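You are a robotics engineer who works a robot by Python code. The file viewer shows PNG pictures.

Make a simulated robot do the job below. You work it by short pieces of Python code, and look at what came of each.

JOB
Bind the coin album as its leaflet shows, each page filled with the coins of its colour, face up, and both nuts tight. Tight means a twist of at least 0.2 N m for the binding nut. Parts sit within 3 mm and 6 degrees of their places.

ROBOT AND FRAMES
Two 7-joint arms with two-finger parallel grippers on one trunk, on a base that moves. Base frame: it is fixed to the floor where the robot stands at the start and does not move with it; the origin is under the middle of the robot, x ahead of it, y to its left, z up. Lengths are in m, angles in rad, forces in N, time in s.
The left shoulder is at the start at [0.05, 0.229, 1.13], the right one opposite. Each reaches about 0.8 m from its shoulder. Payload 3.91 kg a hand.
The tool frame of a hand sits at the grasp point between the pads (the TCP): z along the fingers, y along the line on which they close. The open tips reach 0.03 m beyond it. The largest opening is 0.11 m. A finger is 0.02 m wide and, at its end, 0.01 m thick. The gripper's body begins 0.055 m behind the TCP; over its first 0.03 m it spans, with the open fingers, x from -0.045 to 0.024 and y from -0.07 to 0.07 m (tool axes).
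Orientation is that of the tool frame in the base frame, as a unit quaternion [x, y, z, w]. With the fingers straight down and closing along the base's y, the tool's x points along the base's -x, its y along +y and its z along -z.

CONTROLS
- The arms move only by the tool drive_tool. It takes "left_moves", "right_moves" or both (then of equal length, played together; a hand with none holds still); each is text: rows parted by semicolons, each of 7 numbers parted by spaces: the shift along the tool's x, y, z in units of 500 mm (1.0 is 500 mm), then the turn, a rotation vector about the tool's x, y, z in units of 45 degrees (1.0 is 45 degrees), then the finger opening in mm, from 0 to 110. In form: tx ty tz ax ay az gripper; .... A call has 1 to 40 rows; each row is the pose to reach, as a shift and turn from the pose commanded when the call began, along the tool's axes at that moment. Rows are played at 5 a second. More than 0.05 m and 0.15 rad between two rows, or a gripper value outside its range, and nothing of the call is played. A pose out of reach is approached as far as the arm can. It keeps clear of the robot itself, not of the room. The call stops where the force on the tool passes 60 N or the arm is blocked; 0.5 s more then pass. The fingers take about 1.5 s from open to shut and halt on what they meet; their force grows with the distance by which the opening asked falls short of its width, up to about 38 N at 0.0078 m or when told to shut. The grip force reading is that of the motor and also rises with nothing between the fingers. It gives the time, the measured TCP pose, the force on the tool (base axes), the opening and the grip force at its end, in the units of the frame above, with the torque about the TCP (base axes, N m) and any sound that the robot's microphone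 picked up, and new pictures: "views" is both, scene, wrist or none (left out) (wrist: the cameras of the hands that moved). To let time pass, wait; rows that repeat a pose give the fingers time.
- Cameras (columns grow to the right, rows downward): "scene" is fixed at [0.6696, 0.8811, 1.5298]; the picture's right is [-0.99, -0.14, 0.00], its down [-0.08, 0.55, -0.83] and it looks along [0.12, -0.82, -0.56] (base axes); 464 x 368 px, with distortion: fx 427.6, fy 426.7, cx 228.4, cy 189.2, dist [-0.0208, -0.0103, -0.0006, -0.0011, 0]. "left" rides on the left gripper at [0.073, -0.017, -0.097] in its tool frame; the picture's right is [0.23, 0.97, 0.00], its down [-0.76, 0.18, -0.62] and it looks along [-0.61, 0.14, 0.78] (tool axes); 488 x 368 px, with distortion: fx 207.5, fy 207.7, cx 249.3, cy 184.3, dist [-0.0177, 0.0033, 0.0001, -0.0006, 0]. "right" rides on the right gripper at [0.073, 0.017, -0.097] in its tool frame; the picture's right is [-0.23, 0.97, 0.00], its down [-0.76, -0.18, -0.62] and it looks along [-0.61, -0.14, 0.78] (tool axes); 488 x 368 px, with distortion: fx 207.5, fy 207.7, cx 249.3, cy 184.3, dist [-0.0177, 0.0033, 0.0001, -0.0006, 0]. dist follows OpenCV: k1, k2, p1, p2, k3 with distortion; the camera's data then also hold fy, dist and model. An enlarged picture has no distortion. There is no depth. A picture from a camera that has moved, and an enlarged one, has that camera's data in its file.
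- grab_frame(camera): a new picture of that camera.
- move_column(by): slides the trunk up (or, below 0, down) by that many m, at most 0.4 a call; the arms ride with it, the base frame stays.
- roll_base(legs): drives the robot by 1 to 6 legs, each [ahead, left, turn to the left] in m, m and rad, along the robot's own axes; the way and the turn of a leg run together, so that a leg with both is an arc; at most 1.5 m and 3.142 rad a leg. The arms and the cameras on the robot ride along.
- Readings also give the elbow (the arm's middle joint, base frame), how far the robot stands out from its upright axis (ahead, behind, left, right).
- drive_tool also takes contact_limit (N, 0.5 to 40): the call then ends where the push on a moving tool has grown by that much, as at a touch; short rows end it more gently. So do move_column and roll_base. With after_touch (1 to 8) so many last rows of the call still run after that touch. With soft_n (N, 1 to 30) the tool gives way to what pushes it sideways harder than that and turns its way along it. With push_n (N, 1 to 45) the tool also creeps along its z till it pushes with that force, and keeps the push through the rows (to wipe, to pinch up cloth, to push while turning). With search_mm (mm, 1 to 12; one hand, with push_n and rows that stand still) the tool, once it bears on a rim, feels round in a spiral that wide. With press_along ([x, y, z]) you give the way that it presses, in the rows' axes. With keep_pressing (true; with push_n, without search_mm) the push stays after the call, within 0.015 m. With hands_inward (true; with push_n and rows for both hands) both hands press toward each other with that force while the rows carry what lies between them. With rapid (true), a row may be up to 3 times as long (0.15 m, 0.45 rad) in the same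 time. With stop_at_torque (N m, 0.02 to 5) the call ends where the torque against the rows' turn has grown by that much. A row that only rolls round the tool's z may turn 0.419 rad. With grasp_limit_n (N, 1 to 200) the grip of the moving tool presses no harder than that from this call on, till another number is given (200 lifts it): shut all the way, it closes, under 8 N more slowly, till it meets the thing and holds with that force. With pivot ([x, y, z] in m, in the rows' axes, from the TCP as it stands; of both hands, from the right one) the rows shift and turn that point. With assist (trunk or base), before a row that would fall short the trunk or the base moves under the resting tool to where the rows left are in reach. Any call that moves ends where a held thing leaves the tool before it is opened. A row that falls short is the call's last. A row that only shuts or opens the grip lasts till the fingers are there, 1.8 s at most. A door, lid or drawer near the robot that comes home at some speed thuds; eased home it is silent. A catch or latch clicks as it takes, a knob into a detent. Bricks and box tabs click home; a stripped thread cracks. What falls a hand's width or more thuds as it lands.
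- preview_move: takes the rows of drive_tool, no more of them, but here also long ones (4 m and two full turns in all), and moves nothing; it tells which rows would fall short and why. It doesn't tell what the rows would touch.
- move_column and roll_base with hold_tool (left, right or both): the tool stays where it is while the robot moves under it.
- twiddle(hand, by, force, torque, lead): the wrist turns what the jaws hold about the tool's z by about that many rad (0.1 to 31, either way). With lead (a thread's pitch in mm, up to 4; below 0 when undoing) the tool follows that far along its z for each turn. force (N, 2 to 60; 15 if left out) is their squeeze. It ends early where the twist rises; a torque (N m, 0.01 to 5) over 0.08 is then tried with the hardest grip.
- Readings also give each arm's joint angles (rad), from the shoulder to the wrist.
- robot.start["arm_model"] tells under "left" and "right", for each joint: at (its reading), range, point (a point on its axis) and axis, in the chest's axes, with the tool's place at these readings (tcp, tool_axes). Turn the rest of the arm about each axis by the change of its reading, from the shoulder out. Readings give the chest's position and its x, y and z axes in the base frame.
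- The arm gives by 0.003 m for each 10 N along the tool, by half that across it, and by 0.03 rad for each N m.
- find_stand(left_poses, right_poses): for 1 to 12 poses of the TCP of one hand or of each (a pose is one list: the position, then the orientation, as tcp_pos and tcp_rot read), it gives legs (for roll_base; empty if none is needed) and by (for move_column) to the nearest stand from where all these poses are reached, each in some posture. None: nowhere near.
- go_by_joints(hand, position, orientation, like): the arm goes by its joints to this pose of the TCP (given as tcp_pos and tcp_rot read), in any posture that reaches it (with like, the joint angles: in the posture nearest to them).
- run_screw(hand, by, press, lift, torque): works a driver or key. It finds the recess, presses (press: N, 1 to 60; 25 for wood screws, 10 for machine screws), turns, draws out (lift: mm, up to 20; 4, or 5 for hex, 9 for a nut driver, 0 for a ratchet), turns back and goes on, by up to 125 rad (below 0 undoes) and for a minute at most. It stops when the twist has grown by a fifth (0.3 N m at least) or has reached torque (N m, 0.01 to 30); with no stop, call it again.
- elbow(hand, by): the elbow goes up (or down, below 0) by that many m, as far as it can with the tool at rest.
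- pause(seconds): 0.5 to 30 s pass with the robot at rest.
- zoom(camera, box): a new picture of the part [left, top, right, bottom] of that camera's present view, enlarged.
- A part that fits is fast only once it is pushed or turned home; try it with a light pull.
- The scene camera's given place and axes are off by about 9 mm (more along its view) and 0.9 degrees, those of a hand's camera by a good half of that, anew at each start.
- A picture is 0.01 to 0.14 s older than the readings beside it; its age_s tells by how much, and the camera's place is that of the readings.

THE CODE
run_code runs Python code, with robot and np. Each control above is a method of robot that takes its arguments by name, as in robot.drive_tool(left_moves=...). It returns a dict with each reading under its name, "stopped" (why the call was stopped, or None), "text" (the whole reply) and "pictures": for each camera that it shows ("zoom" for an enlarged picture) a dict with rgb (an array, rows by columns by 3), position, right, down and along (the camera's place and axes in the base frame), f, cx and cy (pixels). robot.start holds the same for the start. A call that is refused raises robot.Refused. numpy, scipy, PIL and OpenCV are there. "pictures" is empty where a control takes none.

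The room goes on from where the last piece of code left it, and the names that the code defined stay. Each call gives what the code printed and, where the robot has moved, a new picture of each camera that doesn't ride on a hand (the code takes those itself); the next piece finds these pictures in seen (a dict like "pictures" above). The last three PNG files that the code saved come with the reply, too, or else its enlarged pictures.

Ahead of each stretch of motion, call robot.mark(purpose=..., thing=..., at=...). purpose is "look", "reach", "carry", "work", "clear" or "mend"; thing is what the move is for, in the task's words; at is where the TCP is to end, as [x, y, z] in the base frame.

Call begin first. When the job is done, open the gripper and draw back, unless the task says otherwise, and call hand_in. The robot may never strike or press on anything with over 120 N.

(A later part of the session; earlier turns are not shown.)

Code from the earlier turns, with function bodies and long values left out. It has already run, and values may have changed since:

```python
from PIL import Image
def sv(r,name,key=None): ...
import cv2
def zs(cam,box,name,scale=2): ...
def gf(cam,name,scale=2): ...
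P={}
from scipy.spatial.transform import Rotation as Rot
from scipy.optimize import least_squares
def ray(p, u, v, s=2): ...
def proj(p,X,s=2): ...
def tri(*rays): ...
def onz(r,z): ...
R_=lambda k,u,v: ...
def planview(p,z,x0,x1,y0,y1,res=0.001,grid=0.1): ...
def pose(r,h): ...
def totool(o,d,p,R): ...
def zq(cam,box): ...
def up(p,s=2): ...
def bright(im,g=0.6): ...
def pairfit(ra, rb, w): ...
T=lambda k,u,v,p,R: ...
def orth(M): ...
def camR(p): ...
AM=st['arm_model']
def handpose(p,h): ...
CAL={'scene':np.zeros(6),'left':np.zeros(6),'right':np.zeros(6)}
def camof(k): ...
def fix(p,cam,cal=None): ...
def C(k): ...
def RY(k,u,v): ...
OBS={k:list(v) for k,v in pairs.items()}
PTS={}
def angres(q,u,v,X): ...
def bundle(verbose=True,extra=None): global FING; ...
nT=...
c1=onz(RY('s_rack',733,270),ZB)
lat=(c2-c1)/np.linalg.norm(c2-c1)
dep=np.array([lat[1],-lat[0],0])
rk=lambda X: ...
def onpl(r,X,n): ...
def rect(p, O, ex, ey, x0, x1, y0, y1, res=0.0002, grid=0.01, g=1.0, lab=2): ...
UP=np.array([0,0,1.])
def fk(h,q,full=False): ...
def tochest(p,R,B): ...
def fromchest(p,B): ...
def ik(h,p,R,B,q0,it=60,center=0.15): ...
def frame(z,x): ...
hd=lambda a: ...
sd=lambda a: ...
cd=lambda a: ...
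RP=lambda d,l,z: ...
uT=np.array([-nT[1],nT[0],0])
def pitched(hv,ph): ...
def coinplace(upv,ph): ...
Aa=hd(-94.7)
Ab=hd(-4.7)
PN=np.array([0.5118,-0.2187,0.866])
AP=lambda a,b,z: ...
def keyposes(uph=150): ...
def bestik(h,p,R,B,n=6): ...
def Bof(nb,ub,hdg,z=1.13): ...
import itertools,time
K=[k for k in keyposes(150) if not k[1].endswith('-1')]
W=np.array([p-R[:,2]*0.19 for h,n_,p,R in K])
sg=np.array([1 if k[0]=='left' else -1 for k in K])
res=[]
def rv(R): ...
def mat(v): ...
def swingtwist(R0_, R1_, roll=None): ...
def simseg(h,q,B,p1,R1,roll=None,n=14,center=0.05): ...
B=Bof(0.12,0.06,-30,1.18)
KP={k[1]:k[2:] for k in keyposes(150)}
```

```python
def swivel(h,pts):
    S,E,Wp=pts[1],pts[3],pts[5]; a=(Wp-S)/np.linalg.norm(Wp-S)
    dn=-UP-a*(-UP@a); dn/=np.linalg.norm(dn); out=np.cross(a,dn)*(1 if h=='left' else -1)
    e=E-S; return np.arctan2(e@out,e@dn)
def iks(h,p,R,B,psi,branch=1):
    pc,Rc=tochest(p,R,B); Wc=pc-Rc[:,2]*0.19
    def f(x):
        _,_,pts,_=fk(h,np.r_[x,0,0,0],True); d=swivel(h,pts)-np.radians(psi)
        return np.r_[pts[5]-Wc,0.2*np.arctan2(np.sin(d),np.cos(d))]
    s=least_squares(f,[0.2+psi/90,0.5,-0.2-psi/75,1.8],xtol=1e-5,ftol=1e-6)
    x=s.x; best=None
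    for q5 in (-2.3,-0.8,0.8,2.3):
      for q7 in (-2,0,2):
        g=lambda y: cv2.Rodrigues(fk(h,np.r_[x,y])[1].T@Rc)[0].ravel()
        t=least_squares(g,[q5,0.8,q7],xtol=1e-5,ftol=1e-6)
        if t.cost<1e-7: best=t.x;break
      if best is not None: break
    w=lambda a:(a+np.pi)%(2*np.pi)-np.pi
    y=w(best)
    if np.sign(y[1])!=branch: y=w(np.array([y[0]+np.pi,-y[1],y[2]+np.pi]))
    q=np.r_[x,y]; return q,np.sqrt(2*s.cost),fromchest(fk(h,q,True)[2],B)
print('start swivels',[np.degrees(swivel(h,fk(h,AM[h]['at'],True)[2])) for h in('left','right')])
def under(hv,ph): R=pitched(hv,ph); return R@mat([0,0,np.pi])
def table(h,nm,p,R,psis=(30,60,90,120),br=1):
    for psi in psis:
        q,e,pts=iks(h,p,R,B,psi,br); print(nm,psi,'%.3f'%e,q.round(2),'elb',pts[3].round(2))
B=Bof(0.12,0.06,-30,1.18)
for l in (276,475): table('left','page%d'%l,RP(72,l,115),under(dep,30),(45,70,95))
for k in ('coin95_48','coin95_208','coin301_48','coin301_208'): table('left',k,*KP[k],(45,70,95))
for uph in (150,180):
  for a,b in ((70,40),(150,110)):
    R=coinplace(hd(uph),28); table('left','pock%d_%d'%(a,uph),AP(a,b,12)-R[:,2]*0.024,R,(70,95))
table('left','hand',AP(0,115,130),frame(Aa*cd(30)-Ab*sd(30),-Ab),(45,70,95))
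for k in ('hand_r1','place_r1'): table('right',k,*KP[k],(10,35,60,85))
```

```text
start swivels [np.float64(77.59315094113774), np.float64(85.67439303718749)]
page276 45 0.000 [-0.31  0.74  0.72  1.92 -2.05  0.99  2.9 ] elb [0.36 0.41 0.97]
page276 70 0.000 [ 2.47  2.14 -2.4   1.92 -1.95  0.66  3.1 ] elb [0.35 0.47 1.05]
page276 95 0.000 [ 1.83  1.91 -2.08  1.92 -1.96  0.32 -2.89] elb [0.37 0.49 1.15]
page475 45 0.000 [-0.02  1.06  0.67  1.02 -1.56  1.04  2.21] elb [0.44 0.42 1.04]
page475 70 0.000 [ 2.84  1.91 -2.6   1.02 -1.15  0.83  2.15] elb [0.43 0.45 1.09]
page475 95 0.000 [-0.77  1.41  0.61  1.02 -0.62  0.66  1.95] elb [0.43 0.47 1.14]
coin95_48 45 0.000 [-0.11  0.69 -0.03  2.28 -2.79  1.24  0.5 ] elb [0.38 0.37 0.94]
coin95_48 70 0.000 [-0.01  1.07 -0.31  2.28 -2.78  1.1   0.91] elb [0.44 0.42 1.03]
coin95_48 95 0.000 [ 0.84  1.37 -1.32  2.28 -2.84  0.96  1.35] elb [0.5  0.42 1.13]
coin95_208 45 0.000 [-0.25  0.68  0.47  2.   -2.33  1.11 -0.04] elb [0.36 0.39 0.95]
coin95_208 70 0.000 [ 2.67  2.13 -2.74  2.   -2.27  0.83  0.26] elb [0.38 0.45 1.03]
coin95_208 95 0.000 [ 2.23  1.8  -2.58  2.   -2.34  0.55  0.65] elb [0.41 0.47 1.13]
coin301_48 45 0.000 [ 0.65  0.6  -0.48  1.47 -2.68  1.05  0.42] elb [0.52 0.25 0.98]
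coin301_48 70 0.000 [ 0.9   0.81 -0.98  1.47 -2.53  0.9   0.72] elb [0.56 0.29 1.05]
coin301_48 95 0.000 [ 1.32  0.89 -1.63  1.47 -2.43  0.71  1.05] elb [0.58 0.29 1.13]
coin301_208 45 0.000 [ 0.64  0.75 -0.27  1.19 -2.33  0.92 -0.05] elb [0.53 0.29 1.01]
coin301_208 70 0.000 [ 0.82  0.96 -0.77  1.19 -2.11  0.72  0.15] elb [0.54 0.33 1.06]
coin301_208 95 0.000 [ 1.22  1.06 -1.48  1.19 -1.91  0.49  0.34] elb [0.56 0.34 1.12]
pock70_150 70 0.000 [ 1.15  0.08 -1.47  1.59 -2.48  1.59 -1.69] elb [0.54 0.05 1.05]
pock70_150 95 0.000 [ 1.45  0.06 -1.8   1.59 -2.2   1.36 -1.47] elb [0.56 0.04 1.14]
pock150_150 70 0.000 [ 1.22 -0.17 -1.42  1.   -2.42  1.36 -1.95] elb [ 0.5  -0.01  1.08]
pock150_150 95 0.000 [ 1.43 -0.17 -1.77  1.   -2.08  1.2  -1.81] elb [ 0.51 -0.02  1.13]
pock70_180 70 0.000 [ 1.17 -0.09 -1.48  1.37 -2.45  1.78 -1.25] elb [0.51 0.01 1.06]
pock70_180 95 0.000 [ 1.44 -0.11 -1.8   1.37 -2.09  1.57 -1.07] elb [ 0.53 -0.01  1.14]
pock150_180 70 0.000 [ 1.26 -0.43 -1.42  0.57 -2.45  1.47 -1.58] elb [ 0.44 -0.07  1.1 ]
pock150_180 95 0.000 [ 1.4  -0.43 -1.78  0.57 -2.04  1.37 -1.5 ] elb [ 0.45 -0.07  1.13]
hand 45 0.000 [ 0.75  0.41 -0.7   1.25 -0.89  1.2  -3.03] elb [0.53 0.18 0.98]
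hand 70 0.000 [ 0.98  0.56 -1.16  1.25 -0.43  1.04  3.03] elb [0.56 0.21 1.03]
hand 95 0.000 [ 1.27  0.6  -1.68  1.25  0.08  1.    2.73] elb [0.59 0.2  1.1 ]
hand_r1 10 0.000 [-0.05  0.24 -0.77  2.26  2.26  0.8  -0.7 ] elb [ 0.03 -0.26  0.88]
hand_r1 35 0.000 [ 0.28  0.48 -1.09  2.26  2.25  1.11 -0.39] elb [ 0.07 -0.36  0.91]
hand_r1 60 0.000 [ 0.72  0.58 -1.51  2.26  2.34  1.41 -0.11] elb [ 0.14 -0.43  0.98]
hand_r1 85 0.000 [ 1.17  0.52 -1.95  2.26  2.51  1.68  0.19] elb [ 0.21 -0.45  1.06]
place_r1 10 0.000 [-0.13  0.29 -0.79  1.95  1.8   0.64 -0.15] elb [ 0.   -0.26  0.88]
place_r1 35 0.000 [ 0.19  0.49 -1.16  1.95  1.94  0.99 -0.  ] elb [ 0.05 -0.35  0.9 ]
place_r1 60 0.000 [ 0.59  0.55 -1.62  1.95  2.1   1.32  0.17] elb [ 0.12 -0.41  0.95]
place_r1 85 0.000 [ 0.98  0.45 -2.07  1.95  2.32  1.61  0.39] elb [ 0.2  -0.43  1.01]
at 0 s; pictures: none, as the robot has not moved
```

```python
wrap=lambda a:(np.asarray(a)+np.pi)%(2*np.pi)-np.pi
def rod(a,t): return cv2.Rodrigues(np.asarray(a,float)*t)[0]
def ang(a,u,v):
    u=u-a*(a@u); v=v-a*(a@v); return np.arctan2(a@np.cross(u,v),u@v)
def dec3(R,a1,a2,a3):
    # R=rod(a1,t1)rod(a2,t2)rod(a3,t3); two solutions
    v=R@a3; A=a1@a3-(a1@a2)*(a2@a3); Bq=a1@np.cross(a2,a3); c=a1@v-(a1@a2)*(a2@a3)
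    ph=np.arctan2(Bq,A); d=np.arccos(np.clip(c/np.hypot(A,Bq),-1,1)); out=[]
    for t2 in (ph+d,ph-d):
        R2=rod(a2,t2); t1=ang(a1,R2@a3,v); M=(rod(a1,t1)@R2).T@R; t3=ang(a3,a2,M@a2); out.append((t1,t2,t3))
    return out
GM={}
for h in('left','right'):
    m=AM[h]; ax=np.array(m['axis']); ax/=np.linalg.norm(ax,axis=1)[:,None]; pt=np.array(m['point']); at=np.array(m['at'])
    q4=np.linspace(0.2,2.7,200); Ws=np.array([pt[3]+rod(ax[3],t-at[3])@(pt[5]-pt[3]) for t in q4]); D=np.linalg.norm(Ws-pt[1],axis=1)
    GM[h]=dict(ax=ax,pt=pt,at=at,q4=q4,D=D,Rt=orth(np.array(m['tool_axes']).T),rg=np.array(m['range']))
def aik(h,p,R,B,psi):
    g=GM[h];ax,pt,at=g['ax'],g['pt'],g['at']; pc,Rc=tochest(p,R,B); Wc=pc-Rc[:,2]*0.19; S=pt[1]; d=np.linalg.norm(Wc-S)
    if d>g['D'].max() or d<g['D'].min(): return []
    q4=np.interp(-d,-g['D'],g['q4']); R4=rod(ax[3],q4-at[3]); W0=pt[3]+R4@(pt[5]-pt[3])-S
    a=(Wc-S)/d; dn=-UP-a*(-UP@a); dn/=np.linalg.norm(dn); out=np.cross(a,dn)*(1 if h=='left' else -1)
    Rs=frame(a,dn*cd(psi)+out*sd(psi))@frame(W0,pt[3]-S).T
    Rw=(Rs@R4).T@Rc@g['Rt'].T; sols=[]
    sh=[wrap(np.array(s)+at[:3]) for s in dec3(Rs,*ax[:3])]; s=min(sh,key=lambda s:s[1] if s[1]>-1.57 else 9)
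    ws=sorted([wrap(np.array(w)+at[4:]) for w in dec3(Rw,*ax[4:])],key=lambda w:-w[1])
    return [np.r_[s,q4,w] for w in ws]
def marg(h,q):
    rg=GM[h]['rg']; m=np.minimum(q-rg[:,0],rg[:,1]-q); return min(m.min(),(1.57-q[1]),abs(q[5])+0.1)
PS=np.arange(15,111,8)
def bestpsi(h,p,R,B,br,ps=PS):
    o=[(marg(h,s[br]),psi,s[br]) for psi in ps for s in [aik(h,p,R,B,psi)] if s]
    return max(o,key=lambda t:t[0]) if o else (-1,0,np.zeros(7))
def coinpose(d,l,ph=42): R=pitched(dep,ph); return RP(d,l,31)-R[:,2]*0.024,R
def pockpose(a,b,uph,ph=28): R=coinplace(hd(uph),ph); return AP(a,b,12)-R[:,2]*0.024,R
t0=time.time()
rows=[]
for nb,ub,hdg,z in itertools.product((0.08,0.12,0.16),(0.02,0.07,0.12),(-40,-28,-16,-5),(1.13,1.25)):
    B=Bof(nb,ub,hdg,z); ps=(20,45,70,95)
    cA,cB=[min(bestpsi('left',*coinpose(d,l),B,br,ps)[0] for d,l in((95,48),(95,208),(301,48),(301,208))) for br in(0,1)]
    pk=max((min(bestpsi('left',*pockpose(a,b,u),B,0,(70,95))[0] for a,b in((70,110),(150,40),(150,110))),u) for u in(120,150))
    rr=min(bestpsi('right',*KP[k],B,0,(20,45))[0] for k in('hand_r1','place_r1'))
    rows.append((min(max(cA,cB),pk[0],rr),nb,ub,hdg,z,cA,cB,pk[0],pk[1],rr))
rows.sort(reverse=True)
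for r in rows[:16]: print(np.round(r,2))
print(time.time()-t0)
```

```text
[  0.43   0.08   0.02 -40.     1.25   0.16   0.43   0.63 120.     0.59]
[  0.36   0.12   0.02 -28.     1.25   0.08   0.36   0.43 120.     0.48]
[  0.36   0.08   0.02 -28.     1.25   0.12   0.37   0.36 120.     0.57]
[  0.32   0.08   0.12 -40.     1.25  -0.15   0.35   0.32 120.     0.6 ]
[  0.32   0.12   0.02 -40.     1.25   0.17   0.32   0.56 120.     0.59]
[  0.3    0.08   0.02 -28.     1.13   0.35   0.18   0.45 120.     0.3 ]
[  0.3    0.16   0.02 -28.     1.25   0.09   0.3    0.41 120.     0.39]
[  0.28   0.16   0.07 -28.     1.25  -0.1    0.28   0.29 120.     0.32]
[  0.28   0.12   0.07 -40.     1.25  -0.02   0.28   0.52 120.     0.53]
[  0.27   0.08   0.07 -40.     1.25  -0.01   0.27   0.52 120.     0.64]
[  0.26   0.12   0.12 -40.     1.25  -0.2    0.26   0.37 120.     0.49]
[  0.23   0.08   0.07 -28.     1.13   0.27   0.13   0.25 120.     0.23]
[  0.22   0.08   0.02 -40.     1.13   0.22   0.22   0.65 120.     0.43]
[  0.21   0.16   0.02 -40.     1.25   0.19   0.21   0.47 120.     0.49]
[  0.21   0.12   0.07 -28.     1.25  -0.07   0.21   0.25 120.     0.4 ]
[  0.19   0.12   0.02 -28.     1.13   0.21   0.18   0.47 120.     0.19]
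13.896777629852295
at 0 s; pictures: none, as the robot has not moved
```

```python
def pagepose(l,ph,b=112): R=pitched(dep,ph); return RP(72,l,b),R
t0=time.time(); rows=[]
for nb,ub,hdg,z in itertools.product((0.10,0.13,0.16),(0.02,0.05,0.08),(-38,-31,-24,-17),(1.2,1.27)):
    B=Bof(nb,ub,hdg,z); ps=(20,40,60,80,100)
    cB=min(bestpsi('left',*coinpose(d,l),B,1,ps)[0] for d,l in((95,48),(95,208),(301,208)))
    pk=max((min(bestpsi('left',*pockpose(a,b,u),B,1,(75,95))[0] for a,b in((150,40),(150,110))),u) for u in(100,120))
    pg=[max(bestpsi('left',*pagepose(l,ph),B,1,ps)[0] for ph in(20,40)) for l in(276,436,475)]
    rr=min(bestpsi('right',*KP[k],B,0,(30,50))[0] for k in('hand_r1','place_r1'))
    rows.append((min(cB,pk[0],rr,*pg[:2]),nb,ub,hdg,z,cB,pk[0],pk[1],*pg,rr))
rows.sort(reverse=True)
for r in rows[:14]: print(np.round(r,2))
print(time.time()-t0)
```

```text
[  0.44   0.1    0.02 -31.     1.27   0.44   0.51 100.     0.8    0.67  -1.     0.61]
[  0.43   0.1    0.02 -38.     1.27   0.43   0.7  100.     0.77   0.66  -1.     0.63]
[  0.38   0.13   0.02 -31.     1.27   0.38   0.56 100.     0.75   0.78   0.47   0.54]
[  0.36   0.13   0.02 -24.     1.27   0.4    0.36 100.     0.78   0.75   0.35   0.48]
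[  0.35   0.13   0.02 -38.     1.27   0.35   0.72 100.     0.73   0.78   0.49   0.6 ]
[  0.34   0.1    0.05 -31.     1.27   0.34   0.39 100.     0.73   0.83   0.59   0.57]
[  0.34   0.16   0.02 -24.     1.27   0.34   0.42 100.     0.74   0.84   0.62   0.42]
[  0.34   0.1    0.05 -38.     1.27   0.34   0.6  100.     0.71   0.82   0.59   0.64]
[  0.33   0.13   0.08 -31.     1.27   0.35   0.33 100.     0.65   0.95   0.84   0.46]
[  0.33   0.16   0.02 -31.     1.27   0.33   0.58 100.     0.76   0.84   0.63   0.48]
[  0.32   0.13   0.08 -38.     1.27   0.32   0.53 100.     0.62   0.9    0.84   0.53]
[  0.31   0.16   0.05 -31.     1.27   0.31   0.48 100.     0.67   0.88   0.79   0.43]
[  0.3    0.16   0.08 -31.     1.27   0.3    0.37 100.     0.59   0.9    0.88   0.4 ]
[  0.3    0.1    0.02 -31.     1.2    0.3    0.56 100.     0.59   0.7    0.47   0.42]
15.230782747268677
at 0 s; pictures: none, as the robot has not moved
```

```python
B=Bof(0.12,0.035,-33,1.265); print(B)
th=B[2]; v=rod(UP,-th/2)@np.array([B[0],B[1],0])/(np.sin(th/2)/(th/2)); print(v)
robot.mark(purpose='reach',thing='green page',at=[float(x) for x in RP(72,276,112)])
r=robot.roll_base(legs=[[float(v[0]),float(v[1]),float(th)]]); print(r['text'])
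P['l1']=robot.grab_frame(camera='left')['pictures']['left']; P['r1']=robot.grab_frame(camera='right')['pictures']['right']
P['l1a']=zq('left',[150,120,350,270])
up(P['l1']).save('a.png'); up(P['r1']).save('b.png'); up(P['l1a']).save('c.png')
```

```text
[ 0.1249 -0.005  -0.576   1.265 ]
[0.1229 0.0311 0.    ]
t: 2.1
left_tcp_pos: [0.648, -0.0293, 1.1263]
left_tcp_rot: [0.282, 0.959, 0.0, 0.0]
left_wrist_force: [0.7, -0.6, 0.2]
left_wrist_torque: [-0.01, -0.01, -0.02]
left_gripper_width: 0.1099
left_grip_force: 0.1
left_joint angles: [1.803, 0.866, -1.29, 1.648, -1.367, 2.011, -2.292]
left_elbow: [0.5895, 0.2364, 1.1865]
right_tcp_pos: [0.3305, -0.2927, 1.1992]
right_tcp_rot: [0.282, 0.959, 0.001, 0.0]
right_wrist_force: [0.7, 0.2, 0.2]
right_wrist_torque: [0.04, 0.01, 0.02]
right_gripper_width: 0.1099
right_grip_force: 0.2
right_joint angles: [2.025, 0.621, -1.204, 1.88, -0.972, 2.011, -1.674]
right_elbow: [0.1509, -0.4887, 1.2531]
trunk travel left (down, up): [-0.35, 0.153]
robot x, y, heading: [0.1282, -0.0057, -0.571]
stands out: [0.5, 0.295, 0.522, 0.461]
chest position: [0.1262, -0.0055, 1.1293]
chest axes: [[0.8405, -0.5418, 0.0], [0.5418, 0.8405, -0.0001], [0.0001, 0.0001, 1.0]]
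at 2 s; pictures: scene, a.png, b.png, c.png
```

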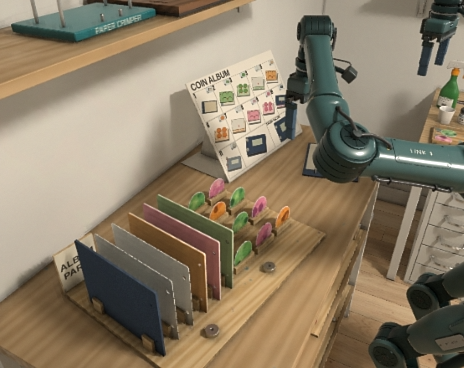

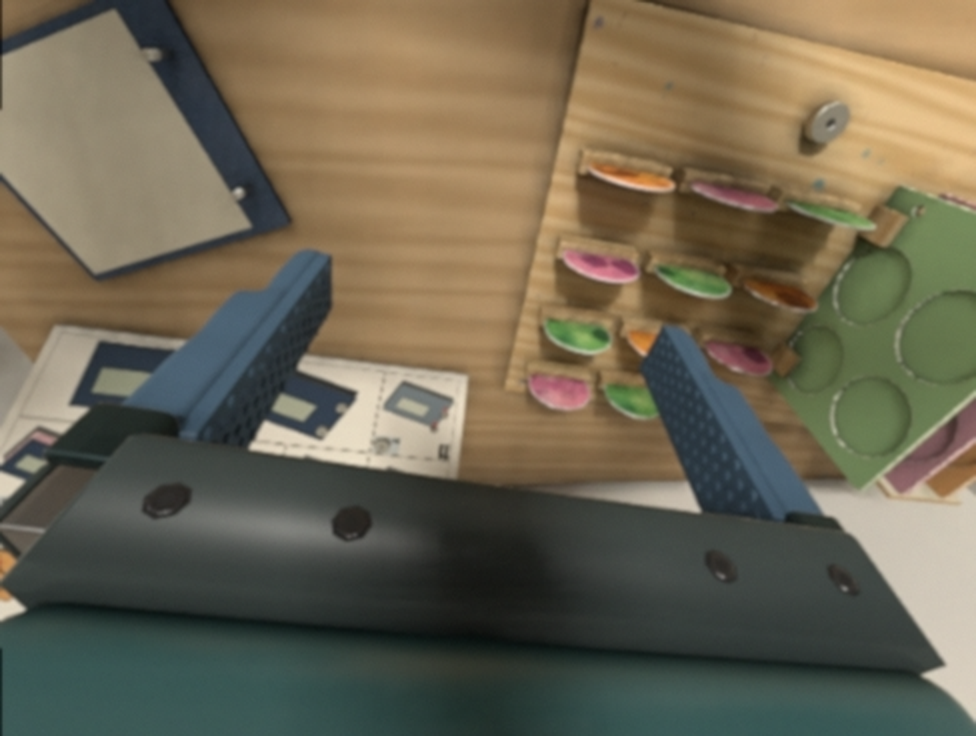

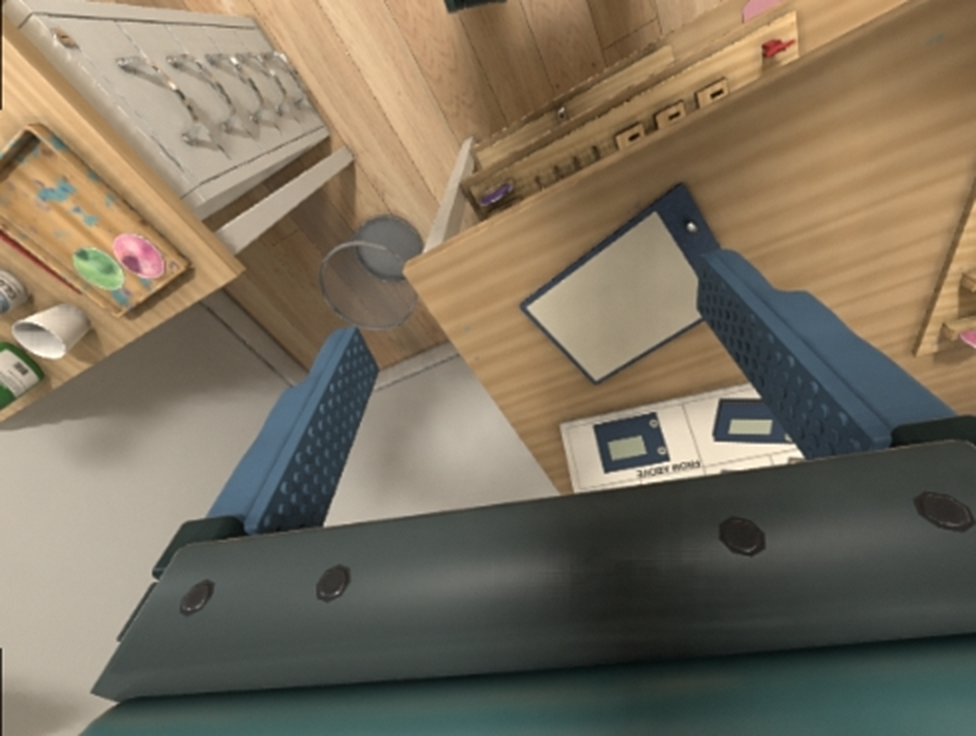

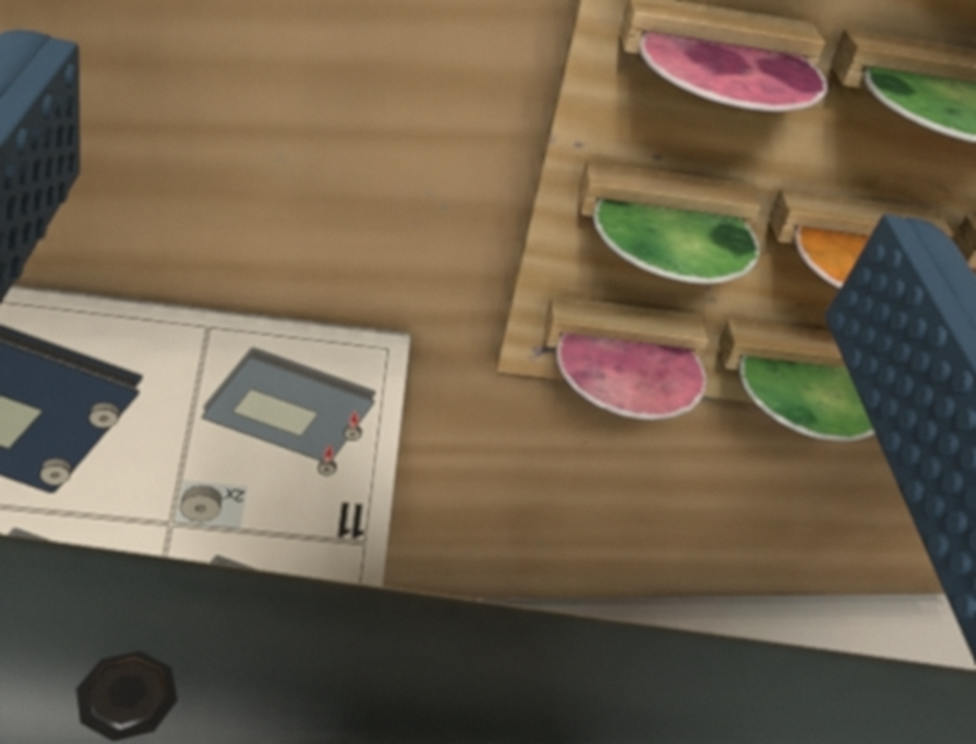

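```python
P['l1b']=zq('left',[270,0,488,165]); P['l1c']=zq('left',[370,85,488,250]); P['l1d']=zq('left',[0,0,160,145])
P['r1a']=zq('right',[250,80,400,200]); P['r1b']=zq('right',[20,90,110,170])
up(P['l1b']).save('a.png'); up(P['l1c']).save('b.png')
im=Image.new('RGB',(976*2,744)); im.paste(up(P['l1d']),(0,0)); im.paste(up(P['r1b']),(976,0)); im.save('c.png')
```

```text
at 2 s; pictures: a.png, b.png, c.png
```

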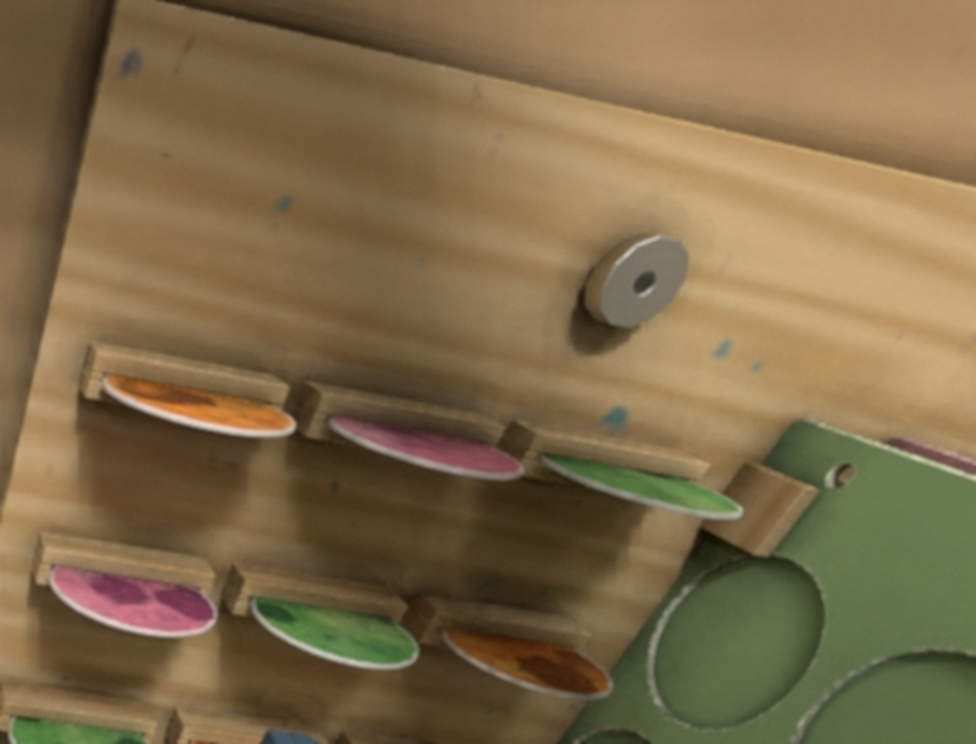

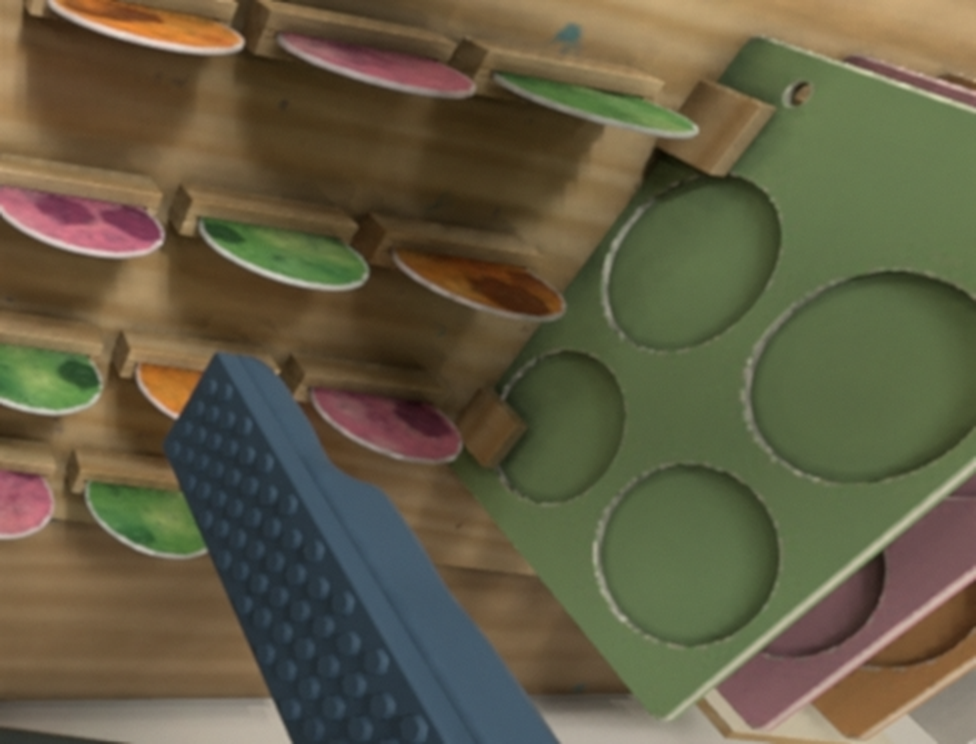

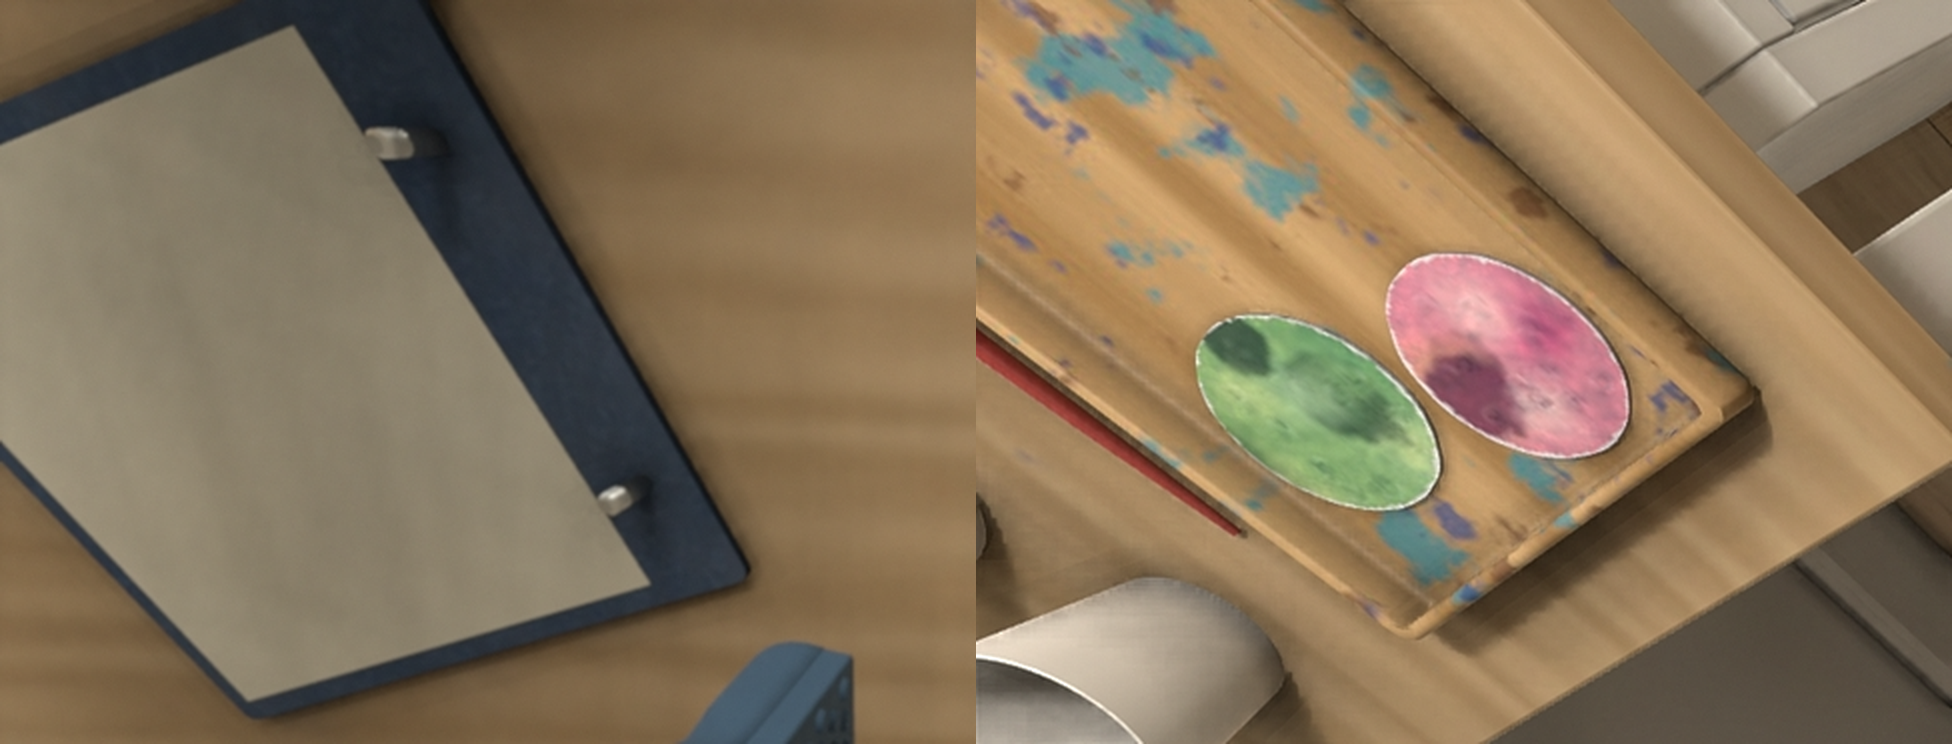

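```python
OBS['spot3'].append(('l1b',131,63)); OBS['nut1'].append(('l1b',644,283)); OBS['spot4'].append(('l1b',723,349)); OBS['spot5'].append(('l1b',615,416))
OBS['paper_near_post'].append(('l1d',293,25)); OBS['paper_far_post'].append(('l1d',651,584))
OBS['paper_far_out']=[('l1d',249,701),('s_cover',236,184)]
OBS['spot6']=[('l1b',285,204),('s_rack',612,302)]
OBS['ghole_lo']=[('l1b',841,475),('s_pages',781,369)]
s=bundle()
up(P['r1a']).save('a.png')
gl=0.2745
Image.fromarray(rect(C('l1c'),c1+lat*gl,dep,UP,0.06,0.285,-0.01,0.165,0.00022)).save('b.png')
```

```text
scene [-5.8283  2.3246 -1.9664] [ 0.0282 -1.1567 -0.4736]
left [-1.6591 -1.5235  4.3809] [ 0.0367  0.3573 -0.1098]
right [-8.0327 -1.9242  7.911 ] [ 0.2154 -0.057   0.0306]
fing [  9.4515  27.3227 -45.657 ] cost 8.433502042301084 131
paper_near_post [ 0.4817 -0.2337  0.8643] [0.1, 0.1, 0.2]
paper_far_post [ 0.6291 -0.245   0.8647] [0.2, 0.5, 0.4]
paper_near_out [ 0.4684 -0.4017  0.8642] [0.0, 0.0]
post_near_top [ 0.5119 -0.2181  0.8898] [0.0, 0.0]
post_far_top [ 0.6018 -0.2253  0.8898] [0.3, 0.3]
spot [ 0.466  -0.2434  0.8594] [0.1, 0.1]
spot2 [0.5302 0.0062 0.8598] [0.1, 0.1]
spot3 [0.5927 0.0612 0.8695] [0.4, 0.3, 0.5, 0.4]
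nut1 [0.7012 0.2057 0.8812] [0.3, 0.5, 0.2]
nut2 [0.7908 0.3889 0.881 ] [0.3, 0.3]
spot4 [0.7372 0.2425 0.8692] [0.3, 0.3, 0.2]
spot5 [0.7493 0.2098 0.8693] [0.4, 0.4, 0.6]
greenbot [0.7714 0.2727 0.871 ] [0.4, 0.4]
pinkbot [0.7906 0.3081 0.8707] [0.4, 0.4]
orangebot [0.8101 0.3432 0.8705] [0.1, 0.1]
paper_far_out [ 0.616  -0.4131  0.8644] [0.1, 0.1]
spot6 [0.6432 0.1012 0.87  ] [0.1, 0.1]
ghole_lo [0.7815 0.2679 0.8989] [0.0, 0.0]
at 2 s; pictures: a.png, b.png
```

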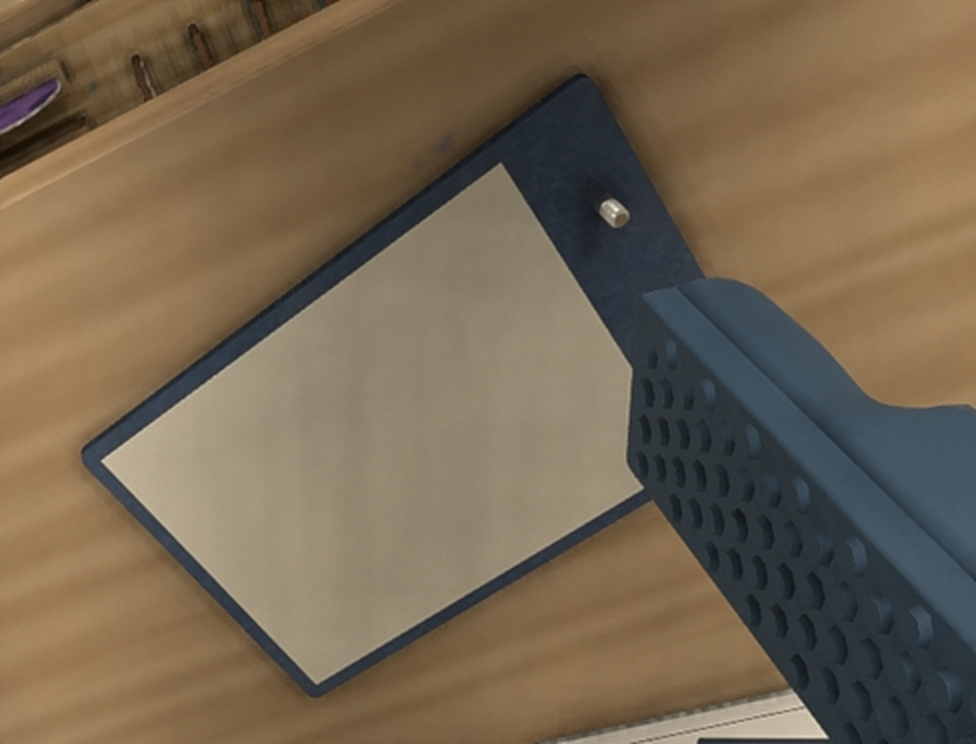

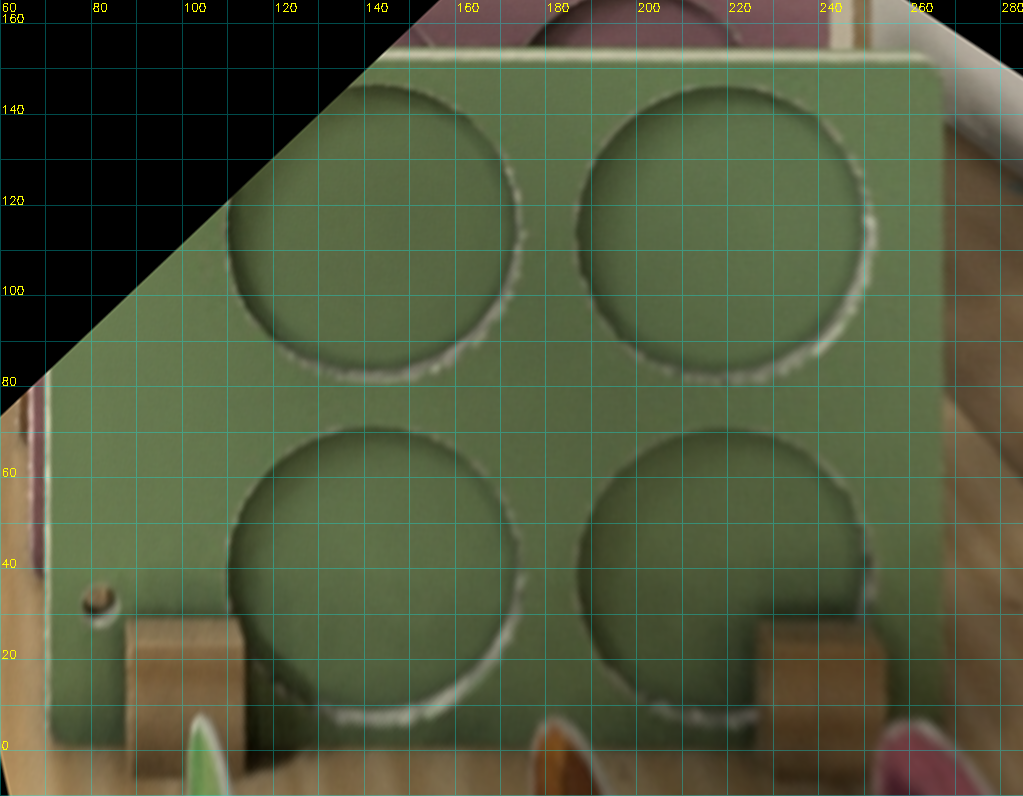

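```python
OBS['paper_near_post'].append(('r1a',501,163)); OBS['paper_near_out'].append(('r1a',102,460)); OBS['paper_far_out'].append(('r1a',316,685)); OBS['post_near_top'].append(('r1a',617,213))
s=bundle(False); print({k:(CAL[k][:3]*1000,np.degrees(CAL[k][3:])) for k in CAL}); print({k:PTS[k] for k in('paper_near_post','paper_far_post','paper_near_out','paper_far_out','post_near_top','spot','spot3','spot4')})
LAST={'r':r}
def here(h):
    p=robot.grab_frame(camera=h)['pictures'][h]; return handpose(p,h)
GRIP={'left':110.,'right':110.}
def W_(p,R,g=None,v=0.045,w=0.135,roll=None,hold=0): return dict(p=np.array(p,float),R=R,g=g,v=v,w=w,roll=roll,hold=hold)
def plan(start,g0,wps,win=2.0,n=None):
    # piecewise path in row time, smoothed by a moving mean
    p0,R0_=start; segs=[];T=0;g=g0
    for wp in wps:
        f,sw,tw=swingtwist(R0_,wp['R'],wp['roll']); a=np.hypot(np.linalg.norm(sw),tw)
        g1=g if wp['g'] is None else wp['g']
        d=max(np.linalg.norm(wp['p']-p0)/wp['v'],a/wp['w'],abs(g1-g)/14.,wp['hold'],1e-3)
        segs.append((T,d,p0,wp['p'],f,g,g1)); T+=d; p0,R0_,g=wp['p'],wp['R'],g1
    N=int(np.ceil(T+win-1e-6)) if n is None else n
    k=T/(N-win)
    def at(t):
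        t=min(max(t*k,0),T)
        for (t0,d,a,b,f,ga,gb) in segs:
            if t<=t0+d+1e-9: s=(t-t0)/d; return a+(b-a)*s,f(s),ga+(gb-ga)*s
    out=[]
    for i in range(1,N+1):
        S=[at(t) for t in (np.linspace(i-win,i,9) if win>0 else [i])]
        out.append((np.mean([s[0] for s in S],0),orth(np.mean([s[1] for s in S],0)),np.mean([s[2] for s in S])))
    return out
def torows(start,traj):
    p0,R0_=start
    return '; '.join(' '.join('%.6f'%x for x in np.r_[R0_.T@(p-p0)/0.5,rv(R0_.T@R)/(np.pi/4)])+' %.2f'%min(110,max(0,g)) for p,R,g in traj)
def show(r,hs=('left','right')):
    LAST['r']=r
    print('t',r['t'],'stopped',r['stopped'],'chest z',r['chest position'][2])
    for h in hs:
        if h+'_tcp_pos' in r: print(' ',h,r[h+'_tcp_pos'],'F',r[h+'_wrist_force'],'T',r[h+'_wrist_torque'],'w',r[h+'_gripper_width'],'gf',r[h+'_grip_force'],'q',r[h+'_joint angles'])
    ex=[l for l in r['text'].split('\n') if not l.startswith(('t:','left_','right_','trunk','robot x','stands','chest'))]
    if ex: print('  NOTE',ex)
def go(left=None,right=None,win=2.0,dry=False,**kw):
    W={h:w for h,w in(('left',left),('right',right)) if w}; S={h:here(h) for h in W}
    N=max(len(plan(S[h],GRIP[h],W[h],win)) for h in W)
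    TR={h:plan(S[h],GRIP[h],W[h],win,N) for h in W}
    assert N<=40,N
    args={h+'_moves':torows(S[h],TR[h]) for h in W}
    if dry:
        r=robot.preview_move(**args); print(N,'rows;',r['text']); return TR
    r=robot.drive_tool(**args,**kw)
    for h in W: GRIP[h]=TR[h][-1][2]
    show(r,list(W))
    for h in W:
        p,R=here(h); print('  %s rows %d, miss mm'%(h,N),((p-W[h][-1]['p'])*1000).round(1),'deg',np.degrees(rv(R@W[h][-1]['R'].T)).round(2))
    return r
def mark(purpose,thing,p): robot.mark(purpose=purpose,thing=thing,at=[round(float(x),4) for x in p])
B=np.array([0.1262,-0.0055,-0.5725,1.265])
def handpts(p,R,g=0.11):
    L=[[x,y,z] for x in(-.045,.024) for y in(-.07,.07) for z in(-.055,-.1)]+[[x,y*(g/2+.01),.03] for x in(-.01,.01) for y in(-1,1)]+[[.095,y,z] for y in(-.04,.04) for z in(-.075,-.12)]
    return p+np.array(L)@R.T
def jpath(h,q0,q1,n=10):
    for s in np.linspace(0,1,n+1):
        q=q0+(q1-q0)*s; p,R,pts,_=fk(h,q,True); p=fromchest(p,B)[0]; R=rod(UP,B[2])@R; pts=fromchest(pts,B); H=handpts(p,R)
        print('%.1f'%s,p.round(3),'z',R[:,2].round(2),'wrist',pts[5].round(2),'elb',pts[3].round(2),'minz %.3f maxn %.3f'%(H[:,2].min(),(H@nT).max()))
for ph in (20,30):
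  p,R=pagepose(275,ph); p=p-R[:,2]*0.09
  for psi in (30,45,60,75): print(ph,psi,aik('left',p,R,B,psi)[1].round(2))
for psi in (30,45,60): print('R',psi,aik('right',AP(25,-70,160),frame(nT,uT),B,psi)[0].round(2),aik('right',AP(25,-10,20),frame(nT,uT),B,psi)[0].round(2))
```

```text
{'scene': (array([-4.7014,  1.2222, -3.1461]), array([-0.0235, -1.2155, -0.2966])), 'left': (array([-1.6841, -1.6343,  4.4307]), array([ 0.0136,  0.3644, -0.052 ])), 'right': (array([-8.2215, -1.8496,  7.962 ]), array([ 0.2756, -0.0005,  0.2152]))}
{'paper_near_post': array([ 0.4814, -0.2334,  0.8633]), 'paper_far_post': array([ 0.6289, -0.2448,  0.864 ]), 'paper_near_out': array([ 0.4679, -0.4013,  0.8628]), 'paper_far_out': array([ 0.6157, -0.414 ,  0.8629]), 'post_near_top': array([ 0.5113, -0.2179,  0.8886]), 'spot': array([ 0.4657, -0.2428,  0.8584]), 'spot3': array([0.5928, 0.0615, 0.8694]), 'spot4': array([0.7375, 0.2426, 0.8691])}
20 30 [-0.37  0.29  1.1   1.9   1.37 -1.06  2.27]
20 45 [-0.56  0.39  1.    1.9   1.5  -0.84  2.3 ]
20 60 [-0.75  0.51  0.93  1.9   1.65 -0.63  2.3 ]
20 75 [-0.95  0.64  0.88  1.9   1.87 -0.42  2.22]
30 30 [-0.34  0.39  1.09  1.95  1.19 -1.22  2.49]
30 45 [-0.55  0.49  1.02  1.95  1.3  -1.01  2.57]
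30 60 [-0.76  0.61  0.98  1.95  1.4  -0.79  2.63]
30 75 [-0.98  0.73  0.97  1.95  1.52 -0.57  2.67]
R 30 [ 0.19  0.52 -1.29  2.21  1.98  1.13 -0.19] [ 0.19  0.33 -1.24  1.59  1.7   0.95  0.28]
R 45 [ 0.46  0.56 -1.55  2.21  2.06  1.35 -0.08] [ 0.38  0.37 -1.5   1.59  1.85  1.14  0.32]
R 60 [ 0.72  0.53 -1.82  2.21  2.15  1.55  0.04] [ 0.57  0.36 -1.75  1.59  2.01  1.32  0.39]
at 2 s; pictures: none, as the robot has not moved
```

```python
def tab(nm,p,R,psis=(30,60,90),h='left'):
    for psi in psis:
        s=aik(h,p,R,B,psi)
        if not s: print(nm,'no reach'); return
        print('%-14s'%nm,psi,s[0][:4].round(2),'A',s[0][4:].round(2),'B',s[1][4:].round(2),'elb',fromchest(fk(h,s[0],True)[2],B)[3].round(2))
for l in (275,395,475):
    tab('page%d'%l,*pagepose(l,25),(20,50,80))
p,R=pagepose(395,25); tab('lifted',p+UP*0.17,R,(20,50,80))
tab('hand',AP(0,112,165),frame(Aa*cd(25)-Ab*sd(25),Ab))
for d,l in ((95,48),(95,208),(301,48),(301,208)): tab('coin%d_%d'%(d,l),*coinpose(d,l))
for u in (100,130):
    for a,b in((72,38),(149,113)): tab('pk%d_%d'%(a,u),*pockpose(a,b,u),(60,90))
```

```text
page275        20 [-0.12  0.35  0.92  1.72] A [-2.04  1.06 -0.81] B [ 1.1  -1.06  2.33] elb [0.34 0.27 0.98]
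page275        50 [-0.44  0.62  0.72  1.72] A [-1.82  0.69 -0.63] B [ 1.32 -0.69  2.51] elb [0.32 0.37 1.04]
page275        80 [-0.77  0.93  0.6   1.72] A [-1.58  0.29 -0.53] B [ 1.57 -0.29  2.62] elb [0.34 0.43 1.13]
page395        20 [0.01 0.64 0.99 1.21] A [-1.85  1.12 -1.1 ] B [ 1.29 -1.12  2.04] elb [0.41 0.32 1.03]
page395        50 [-0.29  0.83  0.76  1.21] A [-1.44  0.82 -1.07] B [ 1.71 -0.82  2.07] elb [0.38 0.38 1.07]
page395        80 [-0.59  1.06  0.57  1.21] A [-0.85  0.55 -1.27] B [ 2.29 -0.55  1.87] elb [0.39 0.43 1.14]
page475        20 [0.22 0.93 0.9  0.61] A [-1.7   1.13 -1.42] B [ 1.44 -1.13  1.73] elb [0.47 0.35 1.1 ]
page475        50 [0.03 1.04 0.55 0.61] A [-1.19  0.97 -1.44] B [ 1.95 -0.97  1.7 ] elb [0.46 0.38 1.12]
page475        80 [-0.09  1.19  0.16  0.61] A [-0.62  0.85 -1.56] B [ 2.53 -0.85  1.58] elb [0.46 0.4  1.15]
lifted         20 [0.05 0.85 1.04 1.44] A [-1.92  1.34 -0.7 ] B [ 1.22 -1.34  2.45] elb [0.44 0.36 1.08]
lifted         50 [-0.45  1.03  1.04  1.44] A [-1.55  0.99 -0.64] B [ 1.59 -0.99  2.51] elb [0.4  0.42 1.13]
lifted         80 [-1.14  1.18  1.26  1.44] A [-1.07  0.66 -0.76] B [ 2.07 -0.66  2.38] elb [0.38 0.46 1.22]
hand           30 [ 0.48  0.35 -0.35  1.33] A [-1.14  1.29  0.12] B [ 2.   -1.29 -3.02] elb [0.47 0.16 1.01]
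hand           60 [ 0.68  0.61 -0.86  1.33] A [-0.64  1.03 -0.1 ] B [ 2.5  -1.03  3.04] elb [0.53 0.2  1.07]
hand           90 [ 1.05  0.73 -1.51  1.33] A [-0.02  0.93 -0.47] B [ 3.12 -0.93  2.67] elb [0.58 0.21 1.15]
coin95_48      30 [-0.31  0.34  0.21  2.12] A [-2.81  1.01  0.1 ] B [ 0.33 -1.01 -3.05] elb [0.29 0.29 0.98]
coin95_48      60 [-0.35  0.79 -0.04  2.12] A [-2.89  0.87  0.64] B [ 0.25 -0.87 -2.5 ] elb [0.36 0.38 1.05]
coin95_48      90 [-0.13  1.22 -0.5   2.12] A [-3.07  0.8   1.26] B [ 0.08 -0.8  -1.88] elb [0.45 0.4  1.15]
coin95_208     30 [-0.21  0.39  0.64  1.8 ] A [-2.34  1.06 -0.46] B [ 0.8  -1.06  2.69] elb [0.32 0.29 0.99]
coin95_208     60 [-0.46  0.74  0.43  1.8 ] A [-2.24  0.75 -0.11] B [ 0.9  -0.75  3.03] elb [0.34 0.38 1.06]
coin95_208     90 [-0.69  1.11  0.29  1.8 ] A [-2.34  0.43  0.39] B [ 0.8  -0.43 -2.75] elb [0.39 0.43 1.15]
coin301_48     30 [ 0.41  0.45 -0.14  1.36] A [-2.78  0.9   0.14] B [ 0.37 -0.9  -3.  ] elb [0.47 0.2  1.02]
coin301_48     60 [ 0.56  0.74 -0.64  1.36] A [-2.65  0.76  0.55] B [ 0.49 -0.76 -2.59] elb [0.52 0.25 1.07]
coin301_48     90 [ 0.96  0.92 -1.36  1.36] A [-2.61  0.59  1.02] B [ 0.53 -0.59 -2.12] elb [0.56 0.27 1.15]
coin301_208    30 [0.5  0.6  0.07 1.01] A [-2.38  0.82 -0.39] B [ 0.76 -0.82  2.75] elb [0.5  0.23 1.05]
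coin301_208    60 [ 0.56  0.84 -0.43  1.01] A [-2.1   0.62 -0.15] B [ 1.04 -0.62  2.99] elb [0.52 0.28 1.09]
coin301_208    90 [ 0.84  1.02 -1.13  1.01] A [-1.82  0.38  0.06] B [ 1.32 -0.38 -3.09] elb [0.55 0.3  1.15]
pk72_100       60 [ 0.83  0.37 -1.27  1.65] A [-2.42  1.15 -2.77] B [ 0.72 -1.15  0.37] elb [0.53 0.12 1.07]
pk72_100       90 [ 1.23  0.39 -1.78  1.65] A [-2.24  0.86 -2.46] B [ 0.9  -0.86  0.68] elb [0.58 0.09 1.16]
pk149_100      60 [ 0.98  0.12 -1.24  1.1 ] A [-2.25  1.02 -3.05] B [ 0.9  -1.02  0.09] elb [0.52 0.03 1.1 ]
pk149_100      90 [ 1.25  0.14 -1.72  1.1 ] A [-1.91  0.78 -2.88] B [ 1.24 -0.78  0.26] elb [0.55 0.02 1.16]
pk72_130       60 [ 0.85  0.28 -1.36  1.66] A [-2.67  1.35 -2.11] B [ 0.47 -1.35  1.03] elb [0.52 0.09 1.07]
pk72_130       90 [ 1.25  0.27 -1.83  1.66] A [-2.43  1.13 -1.77] B [ 0.71 -1.13  1.37] elb [0.57 0.06 1.16]
pk149_130      60 [ 0.98  0.05 -1.3   1.13] A [-2.55  1.16 -2.34] B [ 0.59 -1.16  0.8 ] elb [0.51 0.01 1.1 ]
pk149_130      90 [ 1.25  0.06 -1.76  1.13] A [-2.22  0.96 -2.11] B [ 0.92 -0.96  1.04] elb [ 0.54 -0.    1.16]
at 2 s; pictures: none, as the robot has not moved
```

```python
for z in (1.03,1.08,1.13,1.18,1.23):
    Bz=np.r_[B[:3],z]; print('z',z)
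    print('  coins',[(round(m,2),int(ps)) for d,l in((95,48),(164,48),(232,48),(301,48),(95,128),(95,208),(301,208)) for m,ps,q in [bestpsi('left',*coinpose(d,l),Bz,0)]])
    print('  pock',[(round(m,2),int(ps)) for a,b in((72,38),(149,38),(149,113)) for m,ps,q in [bestpsi('left',*pockpose(a,b,140),Bz,0)]])
    print('  page',[(round(m,2),int(ps)) for l in(275,395,475) for m,ps,q in [bestpsi('left',*pagepose(l,25),Bz,0)]])
    print('  right',[(round(m,2),int(ps)) for pp in(AP(25,-10,165),AP(25,-10,20),AP(25,-50,20)) for m,ps,q in [bestpsi('right',pp,frame(nT,uT),Bz,0)]])
Bz=np.r_[B[:3],1.13]
for psi in (20,40,60,80,100): print(psi,[aik('left',*coinpose(95,48,ph),Bz,psi)[0].round(2) for ph in(42,)])
```

```text
z 1.03
  coins [(np.float64(0.09), 23), (np.float64(0.33), 39), (np.float64(0.5), 63), (np.float64(0.55), 71), (np.float64(0.24), 31), (np.float64(0.45), 39), (np.float64(0.6), 47)]
  pock [(np.float64(0.62), 103), (np.float64(0.44), 95), (np.float64(0.49), 95)]
  page [(np.float64(0.58), 31), (np.float64(0.57), 23), (np.float64(0.42), 15)]
  right [(np.float64(0.09), 15), (np.float64(0.23), 15), (np.float64(0.12), 15)]
z 1.08
  coins [(np.float64(0.1), 15), (np.float64(0.34), 47), (np.float64(0.44), 63), (np.float64(0.53), 71), (np.float64(0.24), 15), (np.float64(0.45), 31), (np.float64(0.64), 47)]
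  pock [(np.float64(0.65), 103), (np.float64(0.44), 87), (np.float64(0.49), 87)]
  page [(np.float64(0.58), 23), (np.float64(0.67), 23), (np.float64(0.5), 15)]
  right [(np.float64(0.11), 15), (np.float64(0.34), 15), (np.float64(0.23), 15)]
z 1.13
  coins [(np.float64(0.14), 23), (np.float64(0.33), 71), (np.float64(0.4), 79), (np.float64(0.53), 103), (np.float64(0.28), 15), (np.float64(0.48), 23), (np.float64(0.62), 47)]
  pock [(np.float64(0.64), 95), (np.float64(0.44), 87), (np.float64(0.49), 87)]
  page [(np.float64(0.6), 15), (np.float64(0.75), 23), (np.float64(0.57), 15)]
  right [(np.float64(0.16), 15), (np.float64(0.47), 15), (np.float64(0.36), 15)]
z 1.18
  coins [(np.float64(0.16), 55), (np.float64(0.21), 71), (np.float64(0.29), 87), (np.float64(0.44), 103), (np.float64(0.35), 31), (np.float64(0.55), 39), (np.float64(0.67), 55)]
  pock [(np.float64(0.62), 95), (np.float64(0.43), 79), (np.float64(0.47), 79)]
  page [(np.float64(0.65), 15), (np.float64(0.81), 23), (np.float64(0.63), 15)]
  right [(np.float64(0.24), 15), (np.float64(0.62), 15), (np.float64(0.52), 15)]
z 1.23
  coins [(np.float64(0.08), 31), (np.float64(0.1), 55), (np.float64(0.18), 71), (np.float64(0.32), 95), (np.float64(0.35), 47), (np.float64(0.63), 63), (np.float64(0.69), 55)]
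  pock [(np.float64(0.58), 103), (np.float64(0.42), 79), (np.float64(0.45), 79)]
  page [(np.float64(0.72), 15), (np.float64(0.87), 23), (np.float64(0.66), 15)]
  right [(np.float64(0.35), 15), (np.float64(0.79), 39), (np.float64(0.69), 15)]
20 [array([-0.04,  0.34,  0.35,  2.37, -2.72,  1.55,  0.07])]
40 [array([-0.15,  0.64,  0.26,  2.37, -2.63,  1.4 ,  0.36])]
60 [array([-0.25,  0.95,  0.19,  2.37, -2.58,  1.23,  0.65])]
80 [array([-0.37,  1.27,  0.15,  2.37, -2.59,  1.06,  0.95])]
100 [array([-2.43,  1.54,  2.06,  2.37, -2.66,  0.89,  1.3 ])]
at 2 s; pictures: none, as the robot has not moved
```

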